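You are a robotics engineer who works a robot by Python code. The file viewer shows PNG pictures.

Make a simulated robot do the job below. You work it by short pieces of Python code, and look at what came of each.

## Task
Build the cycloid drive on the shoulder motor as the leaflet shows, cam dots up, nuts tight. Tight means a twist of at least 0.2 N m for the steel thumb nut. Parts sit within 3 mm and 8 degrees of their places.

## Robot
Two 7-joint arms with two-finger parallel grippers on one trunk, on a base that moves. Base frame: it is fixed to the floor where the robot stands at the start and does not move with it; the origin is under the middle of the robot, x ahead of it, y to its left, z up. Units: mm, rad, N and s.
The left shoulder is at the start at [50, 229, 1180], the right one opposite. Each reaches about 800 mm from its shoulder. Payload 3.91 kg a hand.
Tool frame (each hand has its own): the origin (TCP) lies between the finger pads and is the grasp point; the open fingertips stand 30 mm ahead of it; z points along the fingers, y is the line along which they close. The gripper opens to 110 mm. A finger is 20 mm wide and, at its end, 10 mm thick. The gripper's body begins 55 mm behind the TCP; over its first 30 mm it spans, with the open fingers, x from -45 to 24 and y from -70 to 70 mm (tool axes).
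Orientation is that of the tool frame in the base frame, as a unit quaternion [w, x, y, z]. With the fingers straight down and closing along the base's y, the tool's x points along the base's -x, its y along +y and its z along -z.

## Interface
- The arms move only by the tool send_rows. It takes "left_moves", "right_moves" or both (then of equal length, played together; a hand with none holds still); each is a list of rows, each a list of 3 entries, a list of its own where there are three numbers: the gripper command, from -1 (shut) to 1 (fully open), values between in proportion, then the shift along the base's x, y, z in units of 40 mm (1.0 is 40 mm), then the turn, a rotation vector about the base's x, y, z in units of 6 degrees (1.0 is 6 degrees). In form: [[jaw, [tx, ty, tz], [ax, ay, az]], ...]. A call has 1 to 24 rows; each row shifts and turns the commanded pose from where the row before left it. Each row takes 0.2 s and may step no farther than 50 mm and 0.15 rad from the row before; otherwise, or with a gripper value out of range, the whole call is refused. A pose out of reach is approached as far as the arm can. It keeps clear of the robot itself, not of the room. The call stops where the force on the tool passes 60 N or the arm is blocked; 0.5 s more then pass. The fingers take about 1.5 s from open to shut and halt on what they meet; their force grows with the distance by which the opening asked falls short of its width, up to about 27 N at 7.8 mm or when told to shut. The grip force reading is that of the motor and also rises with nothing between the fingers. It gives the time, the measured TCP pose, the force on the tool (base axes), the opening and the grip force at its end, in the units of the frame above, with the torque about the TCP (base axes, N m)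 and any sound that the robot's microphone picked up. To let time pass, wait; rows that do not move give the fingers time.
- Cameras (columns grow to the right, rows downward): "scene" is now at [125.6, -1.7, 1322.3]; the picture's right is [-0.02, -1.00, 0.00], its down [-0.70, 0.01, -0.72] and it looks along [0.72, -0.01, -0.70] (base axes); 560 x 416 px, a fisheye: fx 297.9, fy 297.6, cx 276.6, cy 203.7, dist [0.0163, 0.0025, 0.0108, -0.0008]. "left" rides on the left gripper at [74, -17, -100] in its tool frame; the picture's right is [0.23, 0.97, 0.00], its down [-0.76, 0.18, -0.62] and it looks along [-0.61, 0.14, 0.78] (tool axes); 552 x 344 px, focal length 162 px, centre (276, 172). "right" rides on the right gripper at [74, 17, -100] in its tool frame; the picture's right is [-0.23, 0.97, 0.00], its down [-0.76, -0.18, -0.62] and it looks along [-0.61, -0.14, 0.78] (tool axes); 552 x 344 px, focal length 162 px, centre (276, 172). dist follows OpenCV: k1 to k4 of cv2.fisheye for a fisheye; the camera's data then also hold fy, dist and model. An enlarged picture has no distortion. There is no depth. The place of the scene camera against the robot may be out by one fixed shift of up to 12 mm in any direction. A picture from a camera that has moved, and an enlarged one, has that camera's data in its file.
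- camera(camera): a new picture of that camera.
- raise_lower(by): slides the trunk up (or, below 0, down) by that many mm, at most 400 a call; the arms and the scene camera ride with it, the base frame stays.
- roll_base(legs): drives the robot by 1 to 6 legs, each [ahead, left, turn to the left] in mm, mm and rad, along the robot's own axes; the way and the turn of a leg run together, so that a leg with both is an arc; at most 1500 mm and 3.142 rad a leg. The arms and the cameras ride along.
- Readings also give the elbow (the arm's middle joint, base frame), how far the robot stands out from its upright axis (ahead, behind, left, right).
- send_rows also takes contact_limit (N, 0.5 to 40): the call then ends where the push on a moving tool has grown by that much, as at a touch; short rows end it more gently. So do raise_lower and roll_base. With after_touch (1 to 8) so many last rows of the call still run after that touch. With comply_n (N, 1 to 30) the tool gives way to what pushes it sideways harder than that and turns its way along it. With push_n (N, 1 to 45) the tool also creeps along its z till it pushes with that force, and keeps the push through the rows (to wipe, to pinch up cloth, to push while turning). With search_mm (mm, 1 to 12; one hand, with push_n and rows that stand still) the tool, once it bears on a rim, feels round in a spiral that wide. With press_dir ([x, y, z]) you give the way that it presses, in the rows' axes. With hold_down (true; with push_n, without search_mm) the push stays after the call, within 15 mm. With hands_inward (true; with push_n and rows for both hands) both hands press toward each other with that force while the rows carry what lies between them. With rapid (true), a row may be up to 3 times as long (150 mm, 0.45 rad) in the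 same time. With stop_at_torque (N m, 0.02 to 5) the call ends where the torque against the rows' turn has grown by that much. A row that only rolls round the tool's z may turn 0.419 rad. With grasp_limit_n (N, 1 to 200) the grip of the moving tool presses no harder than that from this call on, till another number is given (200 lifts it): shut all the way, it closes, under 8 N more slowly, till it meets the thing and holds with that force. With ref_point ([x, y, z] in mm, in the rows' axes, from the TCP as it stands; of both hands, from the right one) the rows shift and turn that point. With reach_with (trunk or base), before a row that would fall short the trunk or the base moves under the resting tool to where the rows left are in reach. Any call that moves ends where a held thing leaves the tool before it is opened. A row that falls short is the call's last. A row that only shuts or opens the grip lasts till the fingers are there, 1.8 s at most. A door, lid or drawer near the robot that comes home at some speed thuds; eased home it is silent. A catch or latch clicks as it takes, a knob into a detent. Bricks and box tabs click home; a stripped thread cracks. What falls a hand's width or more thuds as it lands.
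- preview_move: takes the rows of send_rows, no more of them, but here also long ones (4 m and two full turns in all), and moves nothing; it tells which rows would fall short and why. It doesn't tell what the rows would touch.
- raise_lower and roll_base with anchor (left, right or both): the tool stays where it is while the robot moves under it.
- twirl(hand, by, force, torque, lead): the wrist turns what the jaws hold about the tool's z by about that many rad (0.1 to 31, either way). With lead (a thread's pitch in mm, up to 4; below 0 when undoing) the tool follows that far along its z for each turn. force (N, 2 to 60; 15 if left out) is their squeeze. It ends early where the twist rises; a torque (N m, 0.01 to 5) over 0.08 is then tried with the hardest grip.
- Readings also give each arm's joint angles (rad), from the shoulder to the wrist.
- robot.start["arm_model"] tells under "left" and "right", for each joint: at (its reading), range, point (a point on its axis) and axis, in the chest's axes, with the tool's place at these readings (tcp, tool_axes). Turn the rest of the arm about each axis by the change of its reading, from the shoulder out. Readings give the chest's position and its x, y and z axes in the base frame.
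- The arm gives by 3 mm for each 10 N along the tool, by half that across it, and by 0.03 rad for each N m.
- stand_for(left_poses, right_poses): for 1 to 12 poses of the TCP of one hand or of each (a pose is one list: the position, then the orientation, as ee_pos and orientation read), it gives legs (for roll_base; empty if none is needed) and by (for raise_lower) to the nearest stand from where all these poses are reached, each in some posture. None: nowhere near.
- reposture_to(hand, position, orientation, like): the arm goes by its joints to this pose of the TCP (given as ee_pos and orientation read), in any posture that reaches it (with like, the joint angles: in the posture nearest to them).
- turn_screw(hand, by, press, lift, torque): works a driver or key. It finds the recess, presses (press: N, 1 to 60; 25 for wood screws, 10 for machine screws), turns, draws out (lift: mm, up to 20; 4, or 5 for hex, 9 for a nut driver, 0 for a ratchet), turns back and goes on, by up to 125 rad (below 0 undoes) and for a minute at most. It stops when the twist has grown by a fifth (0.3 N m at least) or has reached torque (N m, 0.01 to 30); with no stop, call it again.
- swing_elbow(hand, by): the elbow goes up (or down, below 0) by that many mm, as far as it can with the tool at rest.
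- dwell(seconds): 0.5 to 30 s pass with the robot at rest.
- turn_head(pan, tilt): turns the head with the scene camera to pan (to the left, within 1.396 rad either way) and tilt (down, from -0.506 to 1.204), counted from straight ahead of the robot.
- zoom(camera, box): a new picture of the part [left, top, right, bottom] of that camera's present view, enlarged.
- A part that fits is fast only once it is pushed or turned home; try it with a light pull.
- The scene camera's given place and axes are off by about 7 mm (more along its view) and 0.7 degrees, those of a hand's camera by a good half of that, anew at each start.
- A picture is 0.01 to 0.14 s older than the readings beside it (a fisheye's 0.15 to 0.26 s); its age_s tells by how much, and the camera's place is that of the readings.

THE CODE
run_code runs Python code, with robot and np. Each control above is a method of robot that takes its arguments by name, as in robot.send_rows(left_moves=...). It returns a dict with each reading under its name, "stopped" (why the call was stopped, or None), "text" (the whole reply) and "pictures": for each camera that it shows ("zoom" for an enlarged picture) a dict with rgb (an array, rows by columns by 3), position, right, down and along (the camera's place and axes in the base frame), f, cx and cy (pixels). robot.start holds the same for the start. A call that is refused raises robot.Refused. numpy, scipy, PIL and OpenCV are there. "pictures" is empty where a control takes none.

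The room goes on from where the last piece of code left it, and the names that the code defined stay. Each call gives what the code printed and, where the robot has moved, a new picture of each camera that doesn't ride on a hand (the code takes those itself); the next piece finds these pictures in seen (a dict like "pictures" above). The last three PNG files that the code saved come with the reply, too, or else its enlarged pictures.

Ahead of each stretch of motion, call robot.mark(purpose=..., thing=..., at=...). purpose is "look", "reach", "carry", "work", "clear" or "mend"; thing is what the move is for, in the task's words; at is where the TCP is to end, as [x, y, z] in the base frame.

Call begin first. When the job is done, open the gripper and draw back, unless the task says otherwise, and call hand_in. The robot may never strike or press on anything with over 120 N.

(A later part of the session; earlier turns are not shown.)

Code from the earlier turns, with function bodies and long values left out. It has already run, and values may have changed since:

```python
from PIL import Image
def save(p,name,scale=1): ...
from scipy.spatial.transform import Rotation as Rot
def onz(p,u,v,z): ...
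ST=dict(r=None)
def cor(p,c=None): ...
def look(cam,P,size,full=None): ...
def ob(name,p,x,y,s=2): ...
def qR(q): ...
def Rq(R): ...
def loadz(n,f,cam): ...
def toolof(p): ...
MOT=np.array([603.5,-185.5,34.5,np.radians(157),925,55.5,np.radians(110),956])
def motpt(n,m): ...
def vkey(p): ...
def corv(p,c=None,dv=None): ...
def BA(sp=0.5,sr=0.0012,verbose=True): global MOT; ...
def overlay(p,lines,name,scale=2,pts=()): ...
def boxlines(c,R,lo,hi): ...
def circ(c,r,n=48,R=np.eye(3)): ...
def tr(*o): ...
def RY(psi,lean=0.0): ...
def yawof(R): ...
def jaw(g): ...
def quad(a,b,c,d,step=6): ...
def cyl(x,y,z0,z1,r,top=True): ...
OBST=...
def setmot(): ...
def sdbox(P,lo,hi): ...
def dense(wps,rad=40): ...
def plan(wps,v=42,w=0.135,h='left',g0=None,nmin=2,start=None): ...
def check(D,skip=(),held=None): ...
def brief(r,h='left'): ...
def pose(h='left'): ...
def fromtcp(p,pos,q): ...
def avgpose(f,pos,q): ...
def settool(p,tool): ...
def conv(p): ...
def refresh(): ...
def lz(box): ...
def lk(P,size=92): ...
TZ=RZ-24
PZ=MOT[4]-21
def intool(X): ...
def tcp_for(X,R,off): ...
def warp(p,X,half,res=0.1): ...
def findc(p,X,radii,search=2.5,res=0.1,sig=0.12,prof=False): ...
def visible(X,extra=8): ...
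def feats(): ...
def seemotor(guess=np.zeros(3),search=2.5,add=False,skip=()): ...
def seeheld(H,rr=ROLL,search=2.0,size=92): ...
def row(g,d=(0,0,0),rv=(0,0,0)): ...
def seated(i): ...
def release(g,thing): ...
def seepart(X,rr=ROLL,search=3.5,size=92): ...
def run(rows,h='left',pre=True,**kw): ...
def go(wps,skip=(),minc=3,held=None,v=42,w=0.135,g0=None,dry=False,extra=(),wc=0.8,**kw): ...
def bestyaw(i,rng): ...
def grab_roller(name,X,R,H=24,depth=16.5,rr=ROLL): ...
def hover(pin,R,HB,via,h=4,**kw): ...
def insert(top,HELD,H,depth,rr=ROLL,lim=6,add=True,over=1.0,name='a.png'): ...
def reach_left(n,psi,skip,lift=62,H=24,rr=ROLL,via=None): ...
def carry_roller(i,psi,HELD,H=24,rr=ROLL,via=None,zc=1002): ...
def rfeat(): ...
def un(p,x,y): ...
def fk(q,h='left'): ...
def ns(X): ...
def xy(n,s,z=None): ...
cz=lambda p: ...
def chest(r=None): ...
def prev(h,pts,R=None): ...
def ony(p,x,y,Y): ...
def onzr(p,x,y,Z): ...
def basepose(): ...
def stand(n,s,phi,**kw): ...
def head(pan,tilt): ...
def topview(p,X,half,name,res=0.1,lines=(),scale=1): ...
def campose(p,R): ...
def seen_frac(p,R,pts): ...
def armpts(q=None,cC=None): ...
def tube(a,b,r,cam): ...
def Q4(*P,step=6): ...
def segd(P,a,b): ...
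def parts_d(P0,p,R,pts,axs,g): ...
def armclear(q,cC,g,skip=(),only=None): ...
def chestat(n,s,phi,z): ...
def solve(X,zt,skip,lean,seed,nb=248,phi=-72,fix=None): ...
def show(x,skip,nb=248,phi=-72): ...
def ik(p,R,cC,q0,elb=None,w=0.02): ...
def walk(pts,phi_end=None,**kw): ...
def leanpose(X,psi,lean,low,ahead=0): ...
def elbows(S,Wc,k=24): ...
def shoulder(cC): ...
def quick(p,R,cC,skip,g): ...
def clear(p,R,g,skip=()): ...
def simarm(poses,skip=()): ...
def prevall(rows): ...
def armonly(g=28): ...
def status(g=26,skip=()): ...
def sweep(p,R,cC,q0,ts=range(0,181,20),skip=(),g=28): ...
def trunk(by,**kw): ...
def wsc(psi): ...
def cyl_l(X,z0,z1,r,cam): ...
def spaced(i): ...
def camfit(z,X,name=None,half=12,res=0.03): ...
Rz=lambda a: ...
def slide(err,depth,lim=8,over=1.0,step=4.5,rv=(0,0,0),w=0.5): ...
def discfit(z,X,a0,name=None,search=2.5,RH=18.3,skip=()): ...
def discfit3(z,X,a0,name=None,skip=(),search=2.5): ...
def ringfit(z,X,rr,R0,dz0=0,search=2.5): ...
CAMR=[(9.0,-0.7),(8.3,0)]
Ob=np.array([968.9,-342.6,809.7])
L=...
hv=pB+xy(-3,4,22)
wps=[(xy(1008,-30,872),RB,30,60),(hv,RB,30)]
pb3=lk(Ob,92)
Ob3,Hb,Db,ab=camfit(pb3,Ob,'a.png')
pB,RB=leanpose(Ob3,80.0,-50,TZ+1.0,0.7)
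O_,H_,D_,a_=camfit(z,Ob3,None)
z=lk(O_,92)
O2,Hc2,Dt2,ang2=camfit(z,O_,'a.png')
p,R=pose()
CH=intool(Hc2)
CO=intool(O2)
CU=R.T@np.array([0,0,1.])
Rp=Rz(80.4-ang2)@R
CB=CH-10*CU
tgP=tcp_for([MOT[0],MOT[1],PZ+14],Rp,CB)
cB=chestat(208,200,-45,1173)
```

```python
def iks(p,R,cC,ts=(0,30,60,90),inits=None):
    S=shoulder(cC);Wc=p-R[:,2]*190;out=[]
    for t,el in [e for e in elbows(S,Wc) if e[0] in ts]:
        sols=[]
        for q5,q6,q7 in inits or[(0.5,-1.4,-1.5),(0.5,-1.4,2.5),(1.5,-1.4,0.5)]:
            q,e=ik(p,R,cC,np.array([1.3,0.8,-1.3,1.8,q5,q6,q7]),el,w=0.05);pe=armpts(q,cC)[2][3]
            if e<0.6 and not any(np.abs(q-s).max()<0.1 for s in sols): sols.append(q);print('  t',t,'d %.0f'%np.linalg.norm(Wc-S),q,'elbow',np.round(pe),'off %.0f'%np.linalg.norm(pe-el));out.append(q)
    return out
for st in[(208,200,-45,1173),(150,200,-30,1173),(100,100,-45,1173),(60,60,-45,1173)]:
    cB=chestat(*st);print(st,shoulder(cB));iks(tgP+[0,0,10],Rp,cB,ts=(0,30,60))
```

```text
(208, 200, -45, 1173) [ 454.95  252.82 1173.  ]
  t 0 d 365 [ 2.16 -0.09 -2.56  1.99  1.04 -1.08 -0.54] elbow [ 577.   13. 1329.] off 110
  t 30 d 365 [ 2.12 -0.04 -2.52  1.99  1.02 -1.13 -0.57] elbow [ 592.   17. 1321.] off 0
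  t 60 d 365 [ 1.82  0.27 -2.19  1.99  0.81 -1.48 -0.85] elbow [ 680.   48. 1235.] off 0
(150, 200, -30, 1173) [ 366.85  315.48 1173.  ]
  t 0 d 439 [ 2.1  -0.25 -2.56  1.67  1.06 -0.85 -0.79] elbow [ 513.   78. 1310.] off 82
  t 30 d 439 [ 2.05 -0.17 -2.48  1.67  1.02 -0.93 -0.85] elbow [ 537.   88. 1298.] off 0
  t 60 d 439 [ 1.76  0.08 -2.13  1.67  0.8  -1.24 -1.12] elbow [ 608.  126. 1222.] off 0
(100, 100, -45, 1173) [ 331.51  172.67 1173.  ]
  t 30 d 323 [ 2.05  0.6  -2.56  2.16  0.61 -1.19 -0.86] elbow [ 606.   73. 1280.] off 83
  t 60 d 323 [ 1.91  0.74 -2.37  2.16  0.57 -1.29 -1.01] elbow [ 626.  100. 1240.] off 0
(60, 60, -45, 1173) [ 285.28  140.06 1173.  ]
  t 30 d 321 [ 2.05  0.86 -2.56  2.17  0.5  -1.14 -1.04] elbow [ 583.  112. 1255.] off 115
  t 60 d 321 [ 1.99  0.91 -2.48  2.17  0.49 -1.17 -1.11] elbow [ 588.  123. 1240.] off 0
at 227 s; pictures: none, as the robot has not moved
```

```python
p,R0=pose();out=xy(905,135,905)
wps=[(p+xy(-2,3,26),R0,0,14),(xy(1009,-40,872),R0,0,50),(xy(1000,75,885),R0,0,60),(out,Rz(12)@R0,0)]
go(wps,held=17,dry=True,v=30)
robot.mark(purpose='carry',thing='blue cam',at=[float(x) for x in tgP])
go(wps,held=17,v=30,minc=6)
status(17)
trunk(110)
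walk([(197,212)],-45,anchor='left');status(17)
r=head(0.35,0.85)
p,R=pose();z=lk(p+R@CO,92);overlay(cor(z),[np.array([p+R@(CH+4.85*(np.cos(t)*np.array([0,1,0])+np.sin(t)*np.cross(CU,[0,1,0]))) for t in np.linspace(0,6.3,40)])],'a.png')
```

```text
14 rows; clear [(7.8, 'strut', 'body', (972.0, -326.0, 828.0)), (8.5, 'wall', 'body', (972.0, -326.0, 828.0)), (19.0, 'cycfoot', 'fing', (972.0, -326.0, 828.0)), (29.6, 'bdrv', 'tip', (992.0, -125.0, 882.0))]
every row is in reach
14 rows; clear [(7.8, 'strut', 'body', (972.0, -326.0, 828.0)), (8.5, 'wall', 'body', (972.0, -326.0, 828.0)), (19.0, 'cycfoot', 'fing', (972.0, -326.0, 828.0)), (29.6, 'bdrv', 'tip', (992.0, -125.0, 882.0))]
t 230.5 pos [914.0, -21.2, 903.4] yaw 91.8 tilt [  1.49 -43.6 ] F [-0.2, 0.2, 0.4] Tq [-0.03, 0.0, 0.02] gap 16.9 grip 27.2 q [1.531, 2.512, -1.695, 1.602, 2.412, -0.984, 1.906] | left joints allow a turn about the tool's z of: [5.061, -1.396] | stops so far: 1
   cam-tool [913.88 -20.72 903.67] yaw 91.84 tilt [  1.46 -43.61] move err [-0.65  0.36 -1.35]
   cmd-meas [ 0.66 -0.19  0.93]
   elbow [ 600.68  384.76 1068.9 ] chest [ 218.45  110.7  1062.9 ] tcp [904.07 135.13 903.67] [(46.0, 'tray', 'tip'), (86.3, 'pdrv', 'body'), (91.8, 'bdrv', 'tip')]
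   arm [(99, 'tray', 'wrist'), (137, 'wall', 'wrist')]
t 232.3 pos [913.8, -22.4, 1014.0] yaw 91.8 tilt [  1.41 -43.55] F [-0.2, 0.3, 0.4] Tq [0.02, -0.03, 0.02] gap 16.9 grip 26.9 q [1.527, 2.512, -1.693, 1.602, 2.417, -0.986, 1.904] | stops so far: 1 chest z 1172.1 [446.0, 295.0, 731.0, 590.0]
base [195.63 210.47] phi -45.7 chest [ 196.93  209.98 1176.5 ] elbow [ 663.68  479.46 1157.2 ] tcp [ 904.85  122.76 1013.39]
t 237.5 pos [913.1, -33.6, 1014.1] yaw 91.5 tilt [  1.21 -43.84] F [0.2, 0.5, 0.2] Tq [0.0, -0.02, -0.03] gap 16.9 grip 26.8 q [1.36, 1.354, -1.44, 1.433, 2.094, -0.766, 2.377] | stops so far: 1
   elbow [ 663.68  479.46 1157.2 ] chest [ 196.93  209.98 1176.5 ] tcp [ 904.85  122.76 1013.39] [(113.8, 'cyc', 'tip'), (124.6, 'wall', 'body'), (156.7, 'tray', 'tip')]
   arm [(137, 'wall', 'wrist'), (162, 'tray', 'wrist')]
at 239 s; pictures: scene, a.png
```

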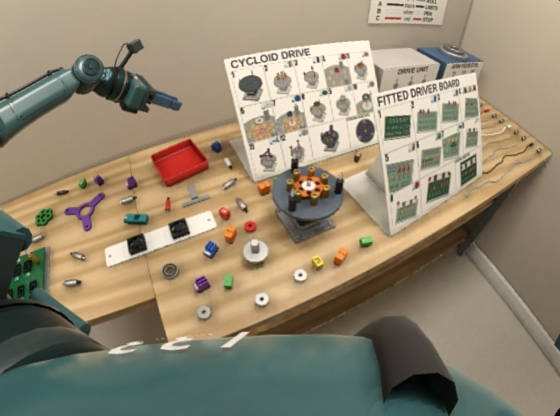

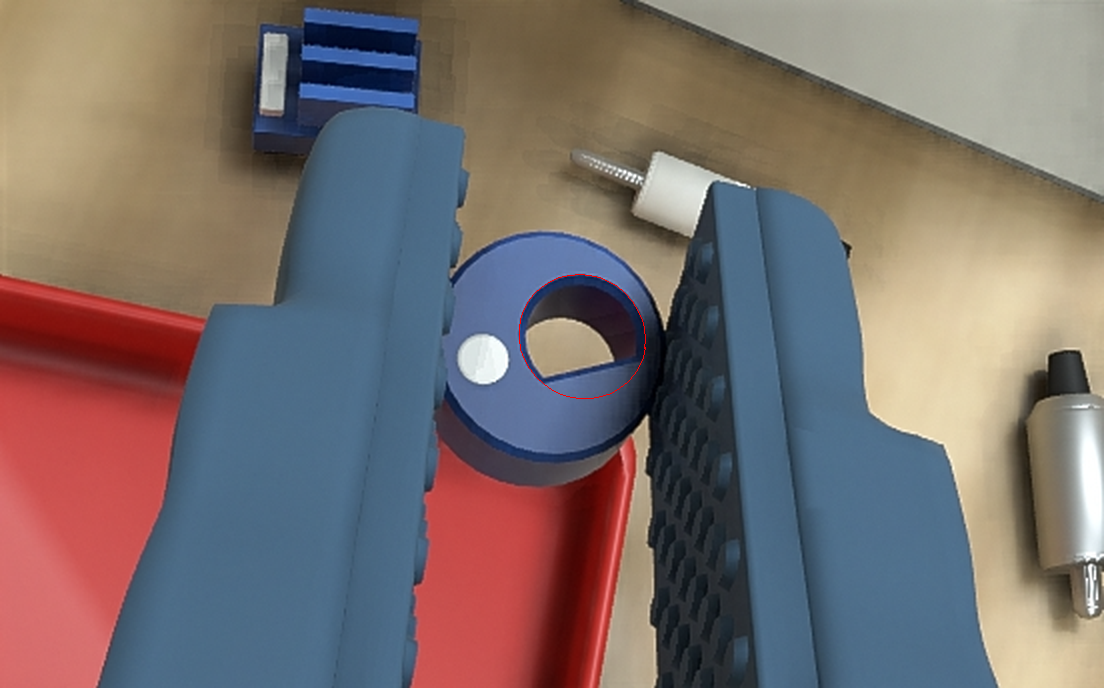

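```python
p,R0=pose();SH=np.array([MOT[0],MOT[1],916.8])
tg=tcp_for(SH+[0,0,4],Rp,CB);print(tg)
wps=[(xy(740,40,1015),RY(122,-40),0,90),(tg+[0,8,52],Rp,0,30),(tg+[0,0,12],Rp,0,8),(tg,Rp,0)]
rows,poses,D=plan(wps,v=34,w=0.1);print(len(rows),check(D,(),17));print(prevall(rows))
q=np.array(ST['r']['left_joint angles']);cC=chest()
for P_,R_,g_ in poses:
    q,e=ik(P_,R_,cC,q);print(np.round(P_),q,round(e,1),np.round(armpts(q,cC)[2][3]))
```

```text
[ 596.51 -176.66  948.99]
14 [(5.1, 'shaft', 'tip', (597.0, -177.0, 949.0)), (9.8, 'roll2', 'tip', (597.0, -177.0, 949.0)), (12.4, 'T0', 'fing', (597.0, -177.0, 949.0)), (51.5, 'T1', 'tip', (642.0, -142.0, 1006.0))]
left hand would fall short: row 8, 9, 10, 11, 12, 13, 14 (row 8: the arm would meet the robot's body; short by 7.0 mm and 0.017 rad; another posture of the arm reaches the last pose; with reach_with the robot looks for a place from which the rows are in reach)
[ 896.  -38. 1014.] [ 1.38  1.37 -1.46  1.53  1.97 -0.72  2.56] 0.0 [ 739.  366. 1163.]
[ 865.  -47. 1014.] [ 1.5   1.39 -1.59  1.7   1.71 -0.66  2.93] 0.0 [ 737.  371. 1171.]
[ 835.  -56. 1014.] [ 2.3   1.26 -2.56  1.76  1.89 -0.46  2.99] 18.8 [ 738.  354. 1234.]
[ 805.  -66. 1014.] [ 2.29  1.22 -2.56  1.77  1.97 -0.47  2.99] 45.5 [ 739.  344. 1240.]
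[ 776.  -76. 1014.] [ 2.27  1.17 -2.56  1.77  2.07 -0.45  2.99] 71.2 [ 741.  329. 1248.]
[ 748.  -87. 1013.] [ 2.24  1.1  -2.56  1.77  2.17 -0.43  2.99] 95.6 [ 743.  310. 1257.]
[ 719. -100. 1012.] [ 2.2   1.05 -2.56  1.79  2.26 -0.33  2.99] 118.5 [ 744.  293. 1260.]
[ 690. -115. 1010.] [ 2.15  0.99 -2.56  1.83  2.37 -0.17  2.99] 138.9 [ 745.  273. 1261.]
[ 661. -131. 1007.] [ 1.92  0.91 -2.56  2.27  2.85  1.05  2.36] 118.2 [ 752.  238. 1228.]
[ 633. -147. 1005.] [ 0.47  0.06 -0.46  2.12  2.85  1.87  0.56] 0.0 [543. 139. 908.]
[ 613. -159. 1002.] [ 0.5   0.05 -0.58  2.07  2.76  1.9   0.71] 0.0 [543. 130. 912.]
[ 597. -172.  985.] [ 0.49  0.03 -0.65  2.01  2.71  1.87  0.79] 0.0 [534. 128. 910.]
[ 597. -176.  960.] [ 0.45  0.04 -0.66  1.97  2.7   1.8   0.83] 0.0 [531. 139. 904.]
[ 597. -177.  949.] [ 0.43  0.05 -0.67  1.96  2.7   1.77  0.85] 0.0 [530. 145. 901.]
at 239 s; pictures: scene
```

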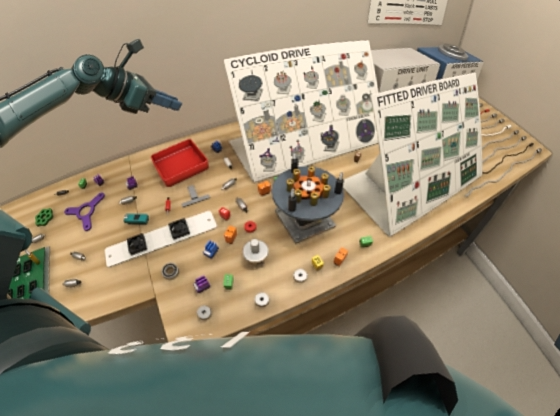

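```python
pre=tg+[0,0,58]
Q=iks(pre,Rp,cC,ts=(60,90),inits=[(0.8,-1.4,-0.8)])
qa=np.array(ST['r']['left_joint angles']);qb=Q[0]
prevR=None;tot=0
for t in np.linspace(0,1,17):
    q=qa+(qb-qa)*t;P_,R_,pts,axs=armpts(q,cC)
    if prevR is not None: tot+=Rot.from_matrix(R_@prevR.T).magnitude()
    prevR=R_;print(np.round(P_),np.round(R_[:,2],2),round(tot,2),armclear(q,cC,17,())[:2])
```

```text
t 60 d 362 [ 1.94  0.33 -2.11  2.    0.93 -1.48 -0.97] elbow [ 676.   76. 1274.] off 0
  t 90 d 362 [ 1.49  0.46 -1.64  2.    0.64 -1.8  -1.29] elbow [ 707.   95. 1152.] off 0
[ 911.  -33. 1014.] [ 0.02 -0.76 -0.64] 0 [(113.8, 'cyc', 'tip'), (124.7, 'wall', 'body')]
[ 878.  -58. 1002.] [-0.05 -0.72 -0.69] 0.34 [(85.0, 'cyc', 'tip'), (142.2, 'tray', 'tip')]
[845. -80. 992.] [-0.1  -0.66 -0.74] 0.68 [(60.0, 'cyc', 'tip'), (135.6, 'tray', 'tip')]
[814. -98. 984.] [-0.14 -0.6  -0.79] 1.02 [(53.1, 'cyc', 'tip'), (123.4, 'strut', 'tip')]
[ 784. -112.  977.] [-0.15 -0.53 -0.83] 1.37 [(61.4, 'cyc', 'tip'), (113.6, 'plate', 'tip')]
[ 757. -124.  972.] [-0.14 -0.46 -0.87] 1.72 [(81.1, 'cyc', 'tip'), (84.3, 'T1', 'tip')]
[ 733. -133.  967.] [-0.11 -0.4  -0.91] 2.07 [(58.9, 'sp1', 'tip'), (59.2, 'T1', 'tip')]
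[ 711. -140.  965.] [-0.06 -0.35 -0.94] 2.42 [(42.1, 'sp1', 'tip'), (42.5, 'T1', 'tip')]
[ 692. -145.  963.] [-0.   -0.3  -0.95] 2.77 [(27.2, 'sp1', 'tip'), (27.7, 'T1', 'tip')]
[ 675. -150.  963.] [ 0.07 -0.27 -0.96] 3.12 [(24.8, 'roll3', 'tip'), (25.0, 'sp1', 'tip')]
[ 661. -154.  965.] [ 0.16 -0.25 -0.96] 3.47 [(18.8, 'roll2', 'tip'), (21.5, 'roll3', 'tip')]
[ 648. -158.  968.] [ 0.25 -0.25 -0.94] 3.82 [(13.6, 'T1', 'tip'), (17.3, 'roll2', 'tip')]
[ 637. -161.  973.] [ 0.34 -0.26 -0.9 ] 4.16 [(18.4, 'T1', 'tip'), (20.5, 'roll2', 'tip')]
[ 626. -165.  980.] [ 0.43 -0.28 -0.86] 4.5 [(26.0, 'T1', 'tip'), (26.4, 'roll2', 'tip')]
[ 617. -169.  987.] [ 0.51 -0.32 -0.8 ] 4.84 [(34.6, 'T0', 'fing'), (35.4, 'roll2', 'tip')]
[ 607. -173.  997.] [ 0.58 -0.37 -0.73] 5.18 [(43.1, 'T0', 'fing'), (48.0, 'roll2', 'tip')]
[ 597. -177. 1007.] [ 0.63 -0.42 -0.65] 5.51 [(53.1, 'T2', 'tip'), (55.9, 'T0', 'fing')]
at 239 s; pictures: none, as the robot has not moved
```

```python
p,R0=pose();wps=[]
ts=np.linspace(0,1,13)[1:]
for t in ts:
    P_,R_,_,_=armpts(qa+(qb-qa)*t,cC);P_=P_.copy();P_[2]=1014+(pre[2]-1014)*t
    wps.append((P_,R_,0,10))
wps[-1]=(pre,Rp,0,14);wps.append((tg+[0,0,30],Rp,0))
rows,poses,D=plan(wps,v=36,w=0.28);print(len(rows),check(D,(),17))
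print(max(np.linalg.norm(r_[2])*np.radians(6) for r_ in rows))
print(robot.preview_move(left_moves=rows)['text'])
```

```text
22 [(33.7, 'T0', 'fing', (597.0, -177.0, 979.0)), (34.5, 'shaft', 'tip', (597.0, -177.0, 979.0)), (36.2, 'roll2', 'tip', (597.0, -177.0, 979.0)), (42.1, 'T2', 'tip', (597.0, -177.0, 986.0))]
0.27612241909511587
every row is in reach
at 239 s; pictures: scene
```

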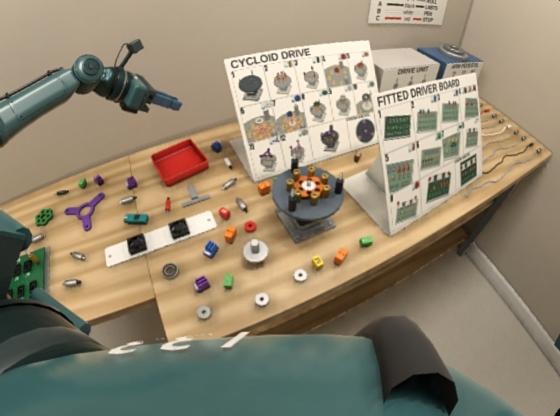

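```python
go(wps,held=17,v=36,w=0.28,rapid=True)
status(17)
d=seemotor();p,R=pose()
z=lk(p+R@CO,92);O3,Hc3,Dt3,ang3=camfit(z,p+R@CO,None);print('in tool',intool(Hc3),'err',SH+d-(Hc3-[0,0,10]),'up',R@CU)
overlay(cor(z),[circ(Hc3,4.85),(circ(SH+d,3),(0,255,0))],'a.png')
zs=look('scene',SH+[0,0,20],70);save(zs,'b.png')
```

```text
22 rows; clear [(33.7, 'T0', 'fing', (597.0, -177.0, 979.0)), (34.5, 'shaft', 'tip', (597.0, -177.0, 979.0)), (36.2, 'roll2', 'tip', (597.0, -177.0, 979.0)), (42.1, 'T2', 'tip', (597.0, -177.0, 986.0))]
t 243.7 pos [595.6, -176.7, 980.7] yaw 146.0 tilt [ 36.28 -24.56] F [0.4, 0.6, -0.6] Tq [0.0, -0.02, -0.01] gap 16.9 grip 27.5 q [1.829, 0.339, -2.1, 1.993, 0.834, -1.513, -0.958] | left joints allow a turn about the tool's z of: [2.269, -5.411] | stops so far: 1
   cam-tool [ 595.06 -176.58  980.07] yaw 145.95 tilt [ 36.29 -24.53] move err [-1.38  0.01  1.  ]
   cmd-meas [ 1.03 -0.07 -0.77]
   elbow [ 659.43  185.04 1242.3 ] chest [ 197.78  209.22 1177.7 ] tcp [616.43 -72.71 980.07] [(34.2, 'T0', 'fing'), (35.2, 'shaft', 'tip'), (36.6, 'roll2', 'tip')]
   arm [(103, 'T0', 'wrist'), (130, 'board', 'wrist')]
motor offset [-0.53 -0.52  0.49] yaw 0.12 {'R0': 0.2, 'R2': 0.2, 'R4': 0.14, 'T1': 0.09, 'T2': 0.11}
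outer [ 608.48 -185.65  961.92] 0.41 hole [ 608.1  -188.09  961.92] 0.35 ecc 2.47 dot r 5.33 area 11.7 dir 80.2 (outer 79.8)
in tool [-2.76  2.24 24.88] err [  1.02  -0.56 -34.63] up [-0.  0.  1.]
at 244 s; pictures: scene, a.png, b.png
```

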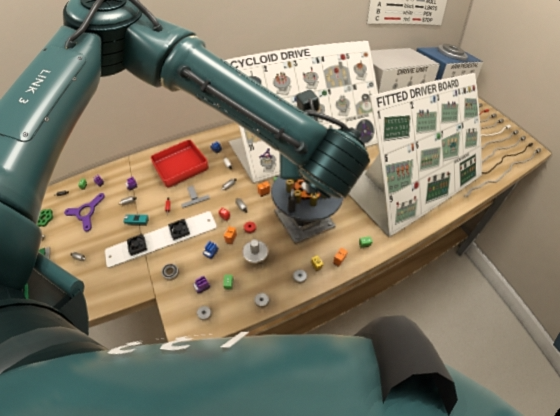

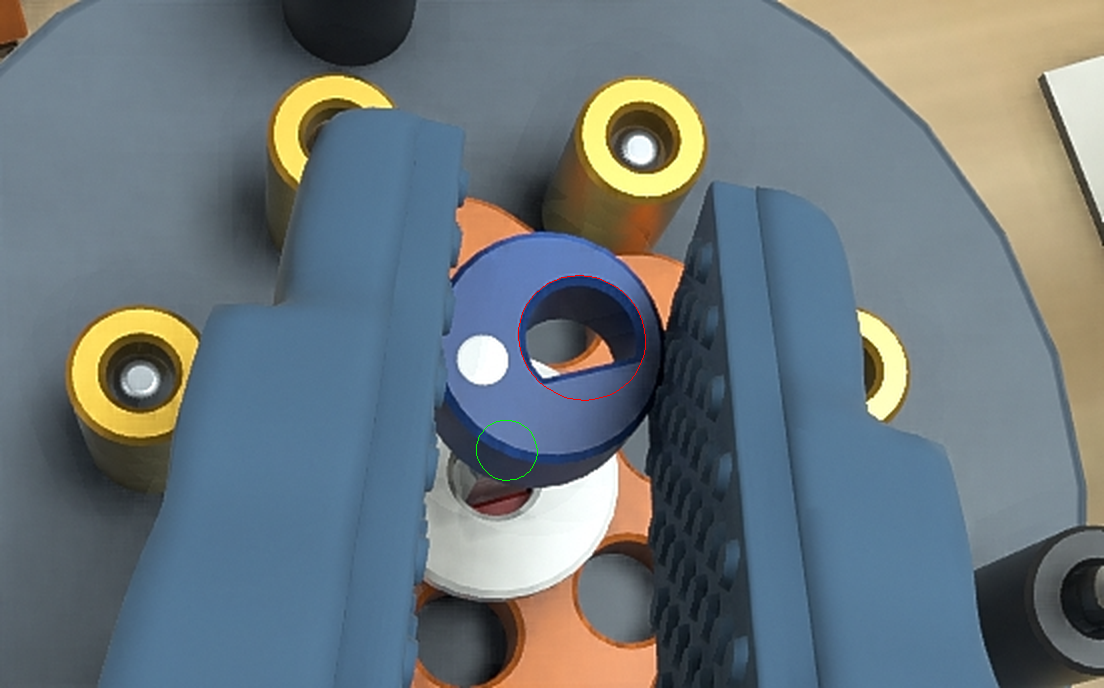

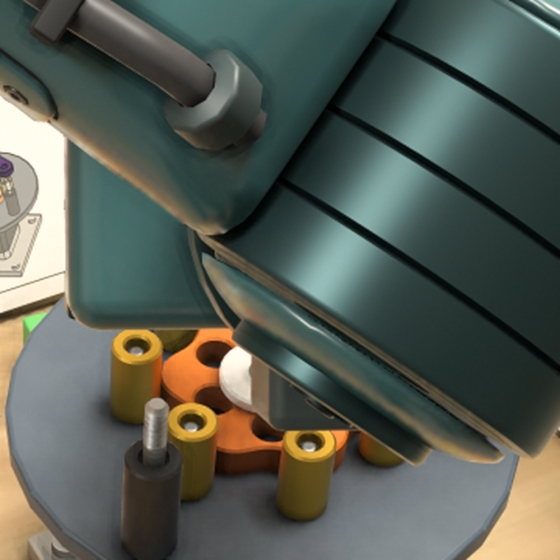

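```python
err=SH+d-(Hc3-[0,0,10]);p,R=pose()
go([(p+err+[0,0,3.5],Rp,0)],held=17,v=16,wc=0.5,skip=('shaft',))
d=seemotor();p,R=pose()
z=lk(p+R@CO,92);O3,Hc3,Dt3,ang3=camfit(z,p+R@CO,None);err=SH+d-(Hc3-[0,0,10]);print('in tool',intool(Hc3),'err',err,'up',R@CU)
overlay(cor(z),[circ(Hc3,4.85),circ(Hc3-[0,0,9.3],4.2),(circ(SH+d,3),(0,255,0))],'a.png',scale=3)
im=Image.open('a.png');im.crop((600,280,1100,780)).resize((1000,1000)).save('a.png')
```

```text
4 rows; clear [(10.3, 'roll2', 'tip', (596.0, -177.0, 949.0)), (12.6, 'T0', 'fing', (596.0, -177.0, 949.0)), (14.7, 'roll6', 'tip', (596.0, -177.0, 949.0))]
t 244.7 pos [596.0, -176.9, 947.7] yaw 146.1 tilt [ 36.59 -24.15] F [-0.4, -0.3, 0.8] Tq [0.0, 0.0, 0.01] gap 16.9 grip 27.0 q [1.763, 0.311, -2.135, 1.953, 0.778, -1.501, -0.927] | left joints allow a turn about the tool's z of: [2.269, -5.411] | stops so far: 1
   cam-tool [ 595.36 -177.04  948.63] yaw 146.10 tilt [ 36.52 -24.2 ] move err [-0.21  0.06 -0.7 ]
   cmd-meas [ 0.86 -0.09 -0.05]
motor offset [-0.02  0.18 -0.26] yaw 0.10 {'R0': 0.15, 'R2': 0.15, 'R3': 0.27, 'R4': 0.22, 'R5': 0.17, 'T1': 0.08, 'T2': 0.17}
outer [ 608.92 -185.96  930.48] 0.40 hole [ 608.52 -188.41  930.48] 0.33 ecc 2.48 dot r 5.32 area 11.9 dir 80.4 (outer 80.3)
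in tool [-2.74  2.23 24.88] err [ 1.1   0.46 -3.94] up [-0.01 -0.    1.  ]
at 245 s; pictures: scene, a.png
```

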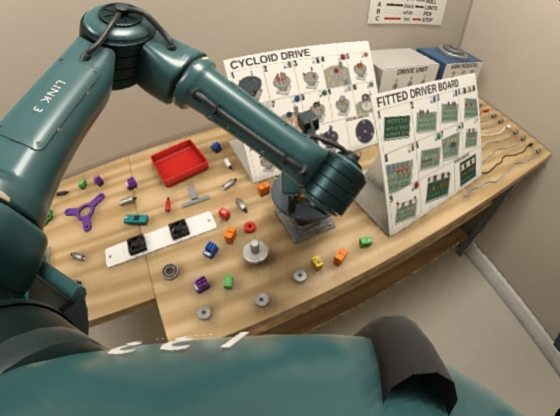

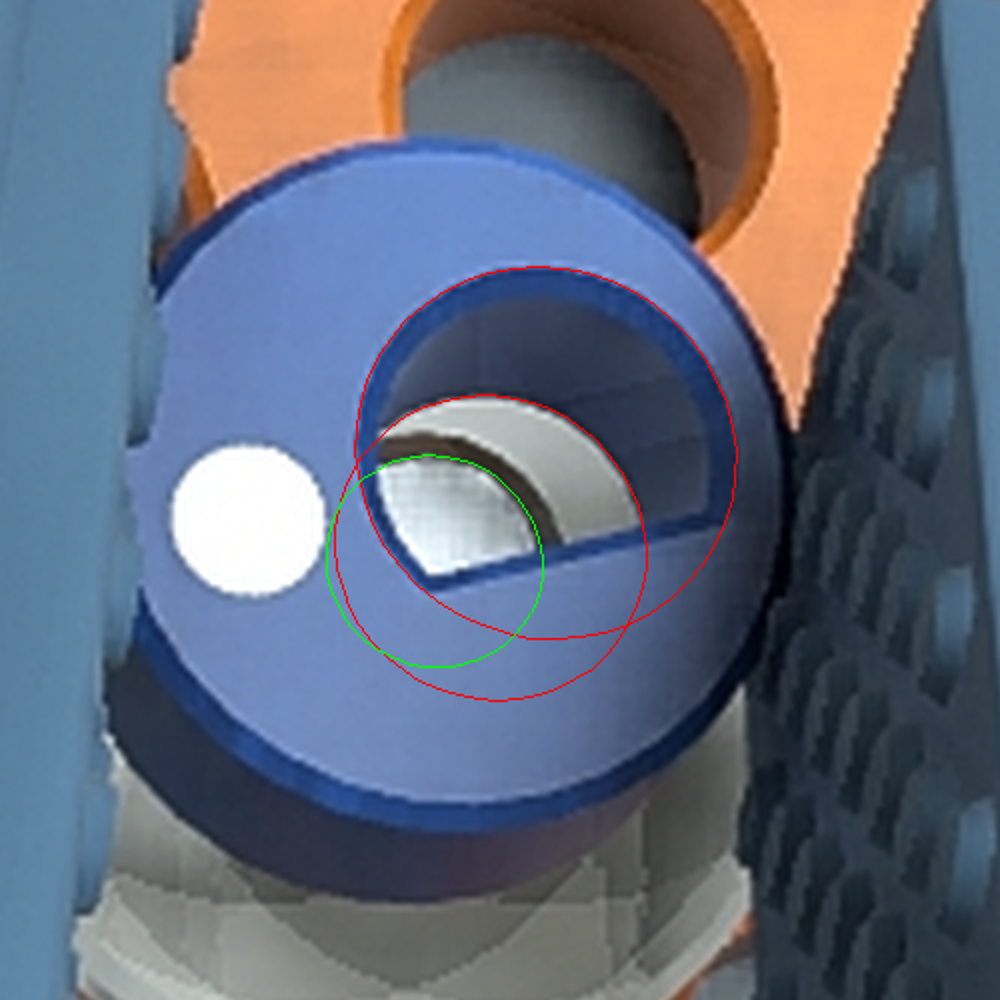

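```python
r=slide(err,10.0,lim=8,over=0.6,step=2.5,w=0.4)
d=seemotor();p,R=pose()
z=lk(p+R@CO,92);O3,Hc3,Dt3,ang3=camfit(z,p+R@CO,None);err=SH+d-Hc3;print('in tool',intool(Hc3),'top vs shaft top',err,'up',R@CU)
overlay(cor(z),[circ(Hc3,4.85),(circ(SH+d,3),(0,255,0))],'a.png',scale=3)
im=Image.open('a.png');im.crop((600,280,1100,780)).resize((1000,1000)).save('a.png')
```

```text
applied [ 0.75  0.49 -3.92]
t 246.5 pos [596.8, -177.2, 933.4] yaw 146.3 tilt [ 36.37 -24.09] F [-0.3, -2.1, 0.9] Tq [-0.06, -0.01, -0.05] gap 16.9 grip 27.2 q [1.73, 0.307, -2.154, 1.937, 0.747, -1.489, -0.908] | left joints allow a turn about the tool's z of: [2.443, -5.411] | stops so far: 1
   cam-tool [ 596.37 -176.8   934.02] yaw 146.23 tilt [ 36.38 -24.16] move err [ 0.26 -0.25 -0.08]
   cmd-meas [0.61 0.16 0.04]
motor offset [-0.63  0.1   0.2 ] yaw 0.09 {'R0': 0.14, 'R2': 0.16, 'R3': 0.26, 'R4': 0.23, 'R5': 0.11, 'T1': 0.09, 'T2': 0.19}
outer [ 609.82 -185.71  915.82] 0.40 hole [ 609.44 -188.2   915.82] 0.35 ecc 2.51 dot r 5.31 area 11.9 dir 80.5 (outer 80.1)
in tool [-2.74  2.27 24.9 ] top vs shaft top [-0.44  0.17  1.19] up [ 0. -0.  1.]
at 247 s; pictures: scene, a.png
```

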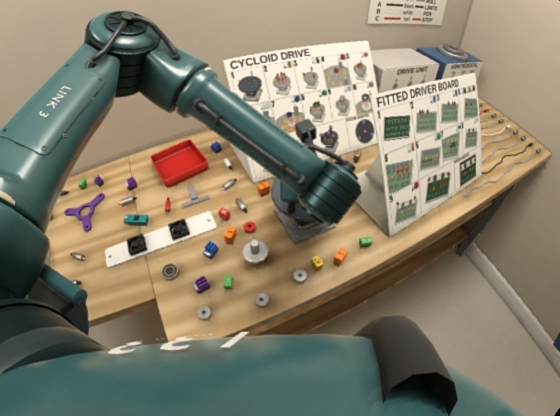

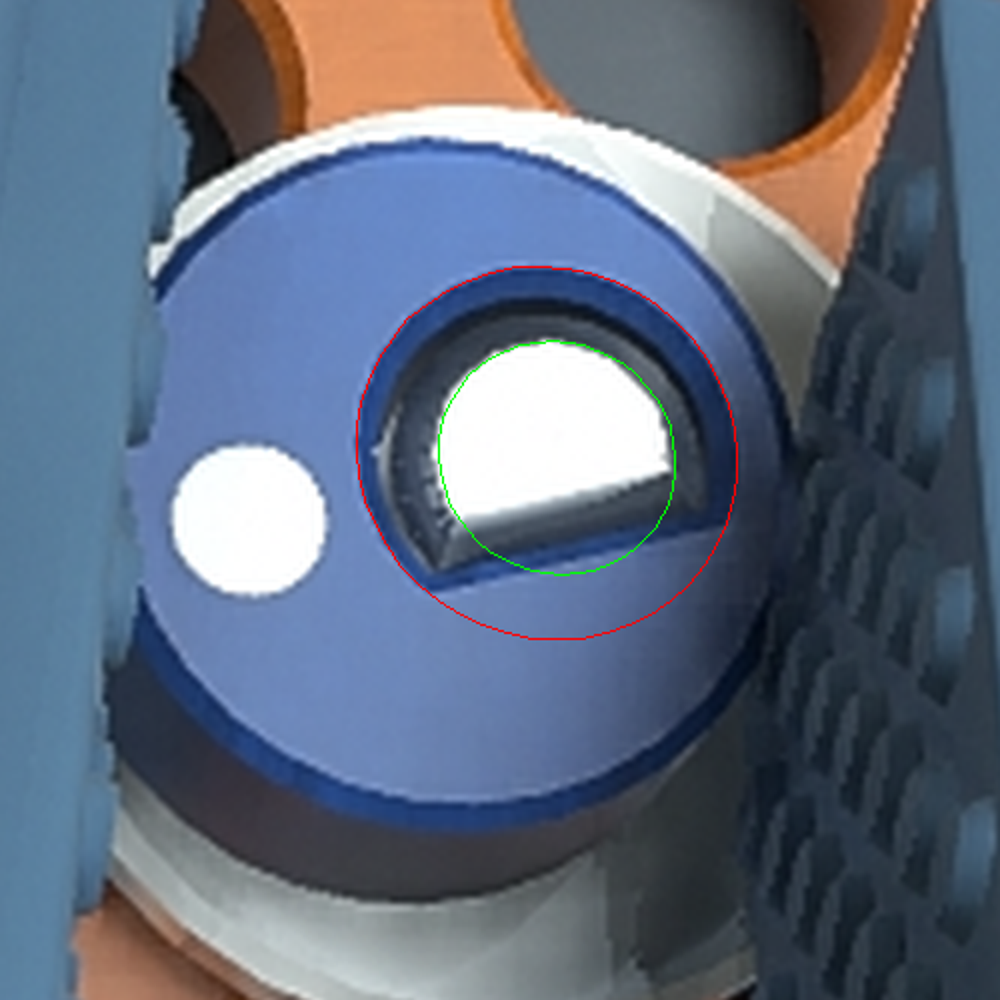

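```python
release(22.5,'blue cam')
d=seemotor();p,R0=pose();z=lk(p+R0@CO,92);O3,Hc3,Dt3,ang3=camfit(z,p+R0@CO,'a.png');print(SH+d-Hc3)
OBST['bcam']=cyl(MOT[0]+0.4,MOT[1]+2.5,PZ+14,PZ+24,9)
GR=np.array([1002.6,376,809.7]);Rg=RY(-120);hv=GR+[0,0,50]
wps=[(p+[-4,3,62],R0,22.5,28),(np.array([800,130,985.]),RY(200,-18),50,90),(hv+[-8,-8,38],Rg,74,24),(hv,Rg,74)]
rows,poses,D=plan(wps,g0=22.5);print(len(rows),check(D,('shaft','bcam','washer')));print(prevall(rows))
q=np.array(ST['r']['left_joint angles']);cC=chest()
for P_,R_,g_ in poses[::2]+[poses[-1]]:
    q,e=ik(P_,R_,cC,q);print(np.round(P_),q,round(e,1))
zs=look('scene',GR,90);overlay(cor(zs),[circ(GR,31)],'b.png')
```

```text
t 247.1 pos [596.9, -176.7, 933.2] yaw 146.2 tilt [ 36.35 -24.21] F [-0.5, 0.9, 0.5] Tq [0.04, 0.02, -0.01] gap 22.7 grip 0.0 q [1.73, 0.307, -2.154, 1.937, 0.745, -1.489, -0.906] | left_mean force: [-0.33, -0.82, 0.44] | left joints allow a turn about the tool's z of: [2.443, -5.411] | stops so far: 1
   cam-tool [ 596.41 -176.32  933.78] yaw 146.18 tilt [ 36.36 -24.23] move err [ 0.04  0.48 -0.25]
   cmd-meas [ 0.4  -0.23  0.2 ]
motor offset [-0.67  0.08  0.21] yaw 0.07 {'R0': 0.18, 'R2': 0.14, 'R3': 0.26, 'R4': 0.22, 'R5': 0.13, 'T1': 0.09, 'T2': 0.17}
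outer [ 609.65 -186.18  915.58] 0.46 hole [ 609.25 -188.66  915.58] 0.37 ecc 2.52 dot r 5.30 area 12.1 dir 80.6 (outer 80.4)
[-0.29  0.62  1.43]
21 [(3.0, 'T0', 'fing', (596.0, -176.0, 934.0)), (3.8, 'roll6', 'fing', (596.0, -176.0, 934.0)), (4.0, 'roll1', 'fing', (596.0, -176.0, 934.0)), (5.1, 'roll2', 'tip', (596.0, -176.0, 937.0))]
every row is in reach
[ 595. -175.  956.] [ 1.78  0.32 -2.12  1.97  0.79 -1.51 -0.93] 0.0
[ 612. -144.  995.] [ 1.87  0.44 -2.07  2.08  0.91 -1.55 -0.94] 0.0
[658. -77. 992.] [ 1.9   0.7  -2.08  2.2   1.   -1.55 -0.89] 0.0
[704. -10. 990.] [ 1.95  0.98 -2.11  2.26  1.08 -1.54 -0.94] 0.0
[751.  58. 988.] [ 2.    1.27 -2.12  2.24  1.17 -1.56 -1.06] 0.0
[798. 124. 980.] [ 2.03  1.5  -2.1   2.11  1.26 -1.6  -1.21] 0.0
[847. 187. 964.] [ 2.03  1.69 -2.08  1.97  1.26 -1.57 -1.36] 0.0
[896. 248. 942.] [ 2.03  1.77 -2.09  1.73  1.31 -1.5  -1.48] 0.0
[946. 309. 920.] [ 2.03  1.75 -2.15  1.4   1.43 -1.41 -1.62] 0.0
[989. 361. 898.] [ 1.96  1.61 -2.28  0.97  1.74 -1.29 -1.78] 0.0
[1003.  376.  860.] [ 1.67  1.47 -2.35  0.76  2.11 -1.13 -1.96] 0.0
[1003.  376.  860.] [ 1.67  1.47 -2.35  0.76  2.11 -1.13 -1.96] 0.0
at 247 s; pictures: scene, a.png, b.png
```

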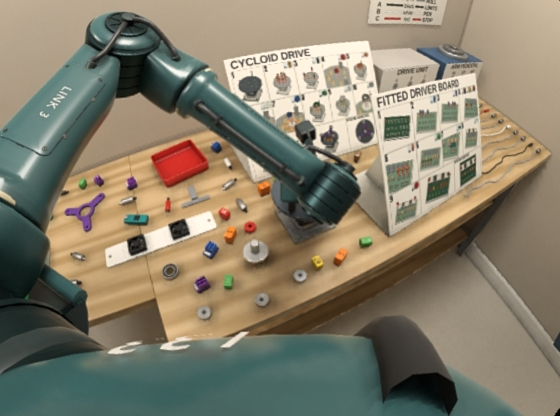

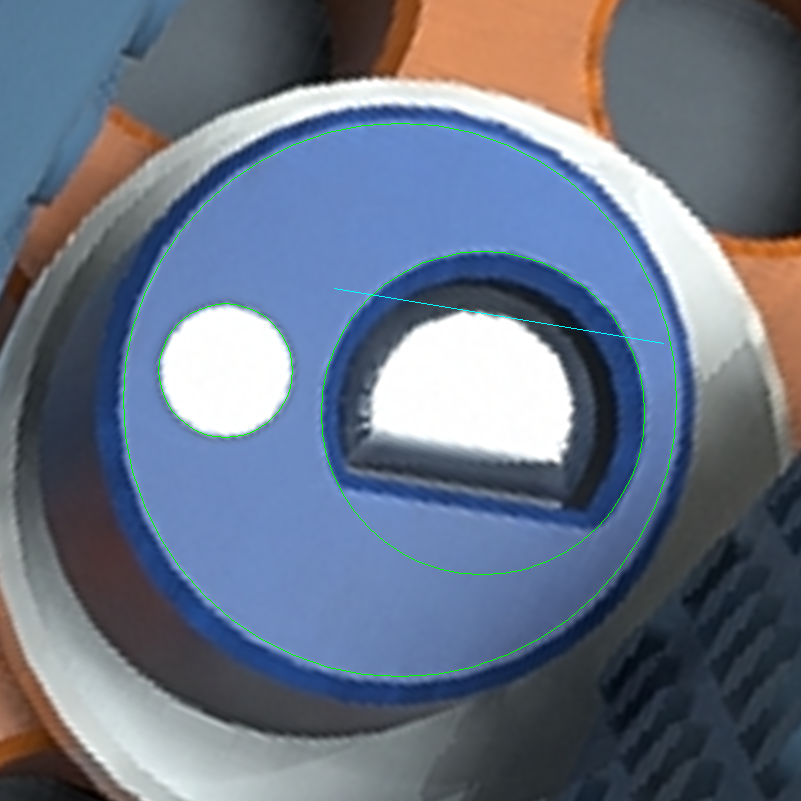

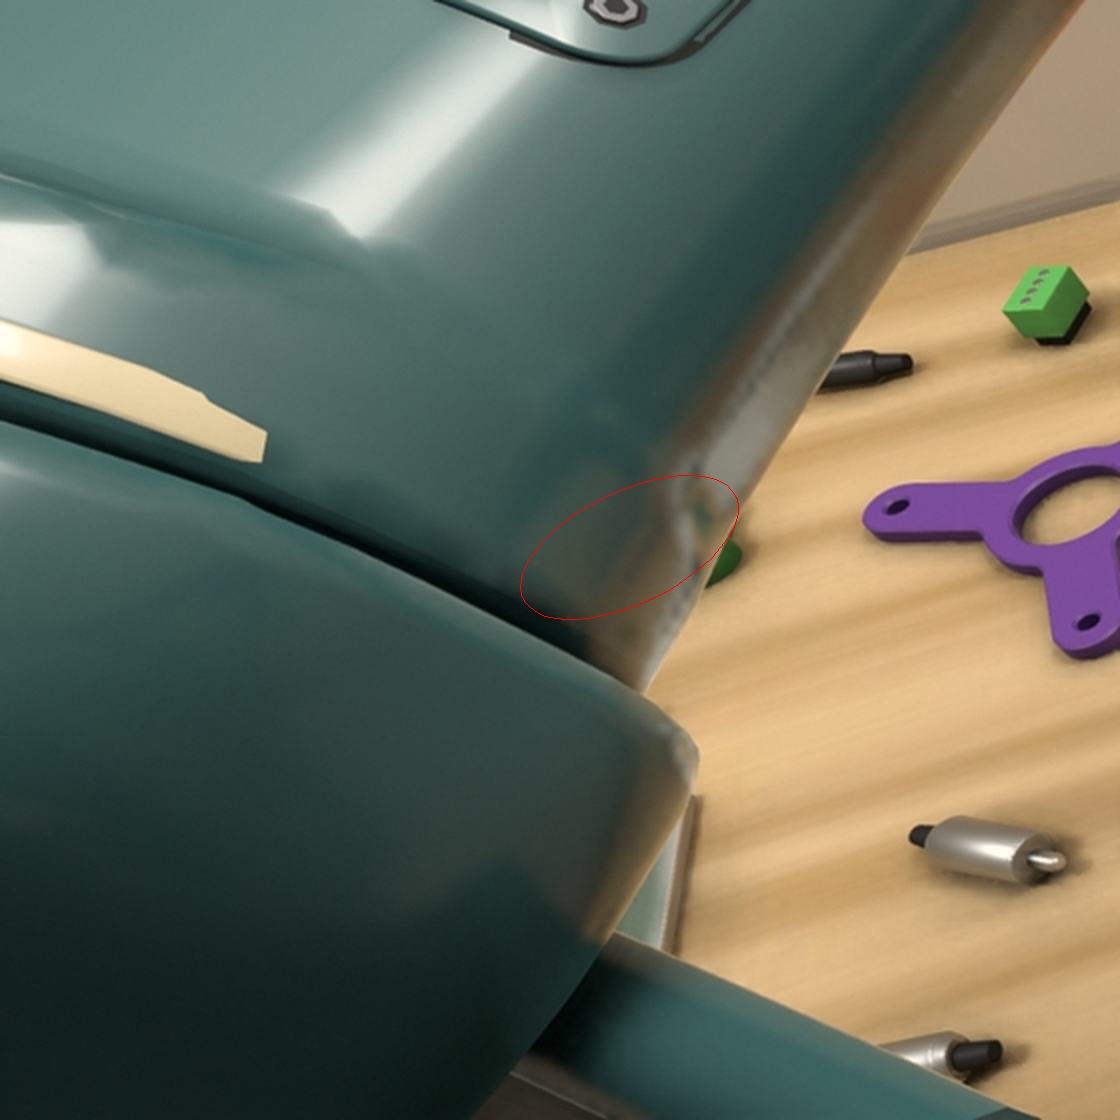

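```python
robot.mark(purpose='reach',thing='green cycloid disc',at=[float(x) for x in GR+[0,0,25.3]])
go(wps,skip=('shaft','bcam','washer'),g0=22.5,minc=2)
pg2=lk(GR,140)
Y,s=findc(cor(pg2),GR,[10.0,(9.3,-0.7)],5);print(Y,s)
topview(pg2,Y,38,'a.png',res=0.08)
save(ST['f'],'b.png')
```

```text
21 rows; clear [(3.0, 'T0', 'fing', (597.0, -176.0, 934.0)), (3.9, 'roll6', 'fing', (597.0, -176.0, 934.0)), (4.2, 'odisc', 'tip', (597.0, -176.0, 934.0)), (5.1, 'roll2', 'tip', (596.0, -176.0, 937.0))]
t 251.8 pos [1002.0, 375.4, 860.2] yaw -120.3 tilt [-0.33  0.34] F [-0.1, 0.1, 0.2] Tq [0.01, 0.01, 0.01] gap 73.7 grip 0.1 q [1.548, 1.473, -2.176, 0.749, 2.056, -1.162, -1.958] | left joints allow a turn about the tool's z of: [1.047, -4.887] | stops so far: 1
   cam-tool [1002.16  376.33  860.34] yaw -120.27 tilt [-0.31  0.26] move err [-0.12  0.15  0.8 ]
   cmd-meas [ 0.36 -0.27 -0.42]
[1000.14  379.06  809.7 ] 0.47741325288569153
at 252 s; pictures: scene, a.png, b.png
```

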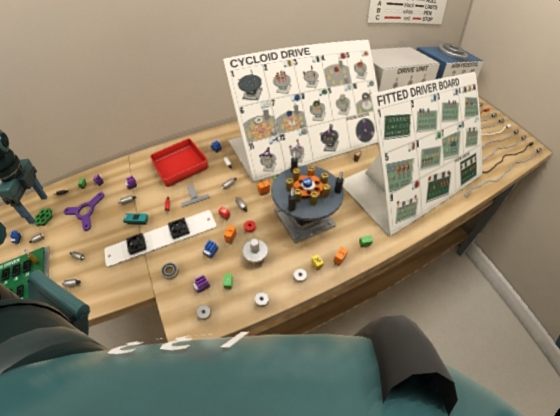

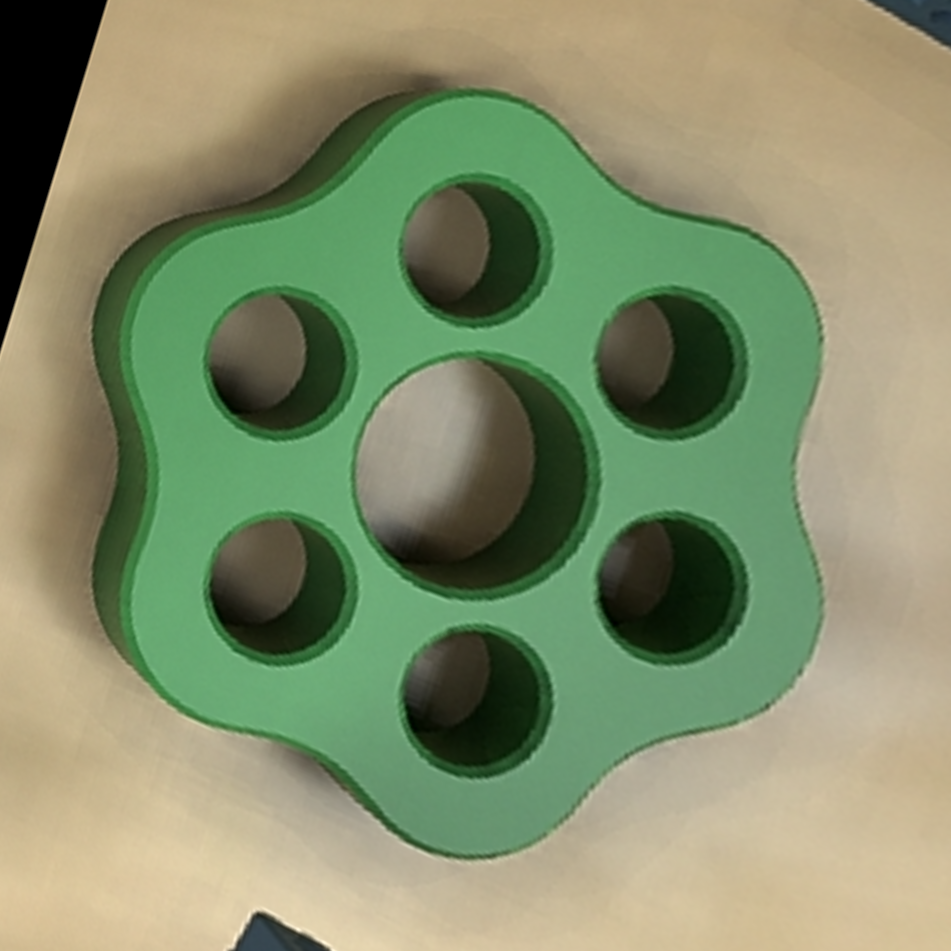

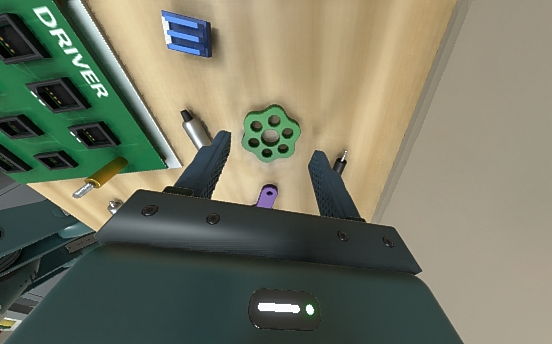

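```python
GC,ga=discfit3(pg2,Y,0.0,None)
f=cor(ST['f']);print('plug',[onz(f,u,v,815)-GC for u,v in((200,118),(212,143))],'spider tip',onz(f,268,186,806)-GC)
Rg=RY(ga-120);tgG=np.array([GC[0],GC[1],(GC[2]+809.7)/2+25.4])
go([(tgG,Rg,66)],v=14,extra=[row(-1)],wc=0.5,g0=74)
ST['held']=([-32,-32,24],[32,32,36])
z=lk(GC,140);C,a=discfit3(z,GC,ga,None);p,R=pose();DH=intool(C);DA=a-yawof(R);print('in tool',DH,'angle',DA)
overlay(cor(z),[],'a.png')
```

```text
disc [1000.14  379.08  809.7 ] hole angle 0.03 RH 17.991 n 6 res 0.03
   top centre [1000.13  379.05  809.62]
plug [array([-53.32,  40.  ,   5.38]), array([-56.24,  14.63,   5.38])] spider tip [-24.84 -64.99  -3.62]
4 rows; clear [(85.0, 'post', 'body', (1000.0, 379.0, 835.0)), (92.4, 'wall', 'body', (1002.0, 376.0, 860.0))]
t 253.8 pos [999.4, 377.6, 835.3] yaw -119.8 tilt [ 0.16 -0.04] F [-0.6, 0.0, -0.2] Tq [-0.02, 0.0, -0.02] gap 55.5 grip 26.9 q [1.435, 1.442, -2.192, 0.726, 2.176, -1.08, -1.988] | left joints allow a turn about the tool's z of: [0.873, -5.061] | stops so far: 1
   cam-tool [999.42 378.14 835.39] yaw -119.79 tilt [ 0.2  -0.09] move err [-0.53 -1.04  0.12]
   cmd-meas [ 0.62  0.54 -0.38]
disc [999.85 378.78 809.62] hole angle 0.12 RH 18.070 n 6 res 0.04
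   top centre [999.94 379.06 810.11]
in tool [ 1.05 -0.1  25.29] angle 119.90843357973151
at 254 s; pictures: scene, a.png
```

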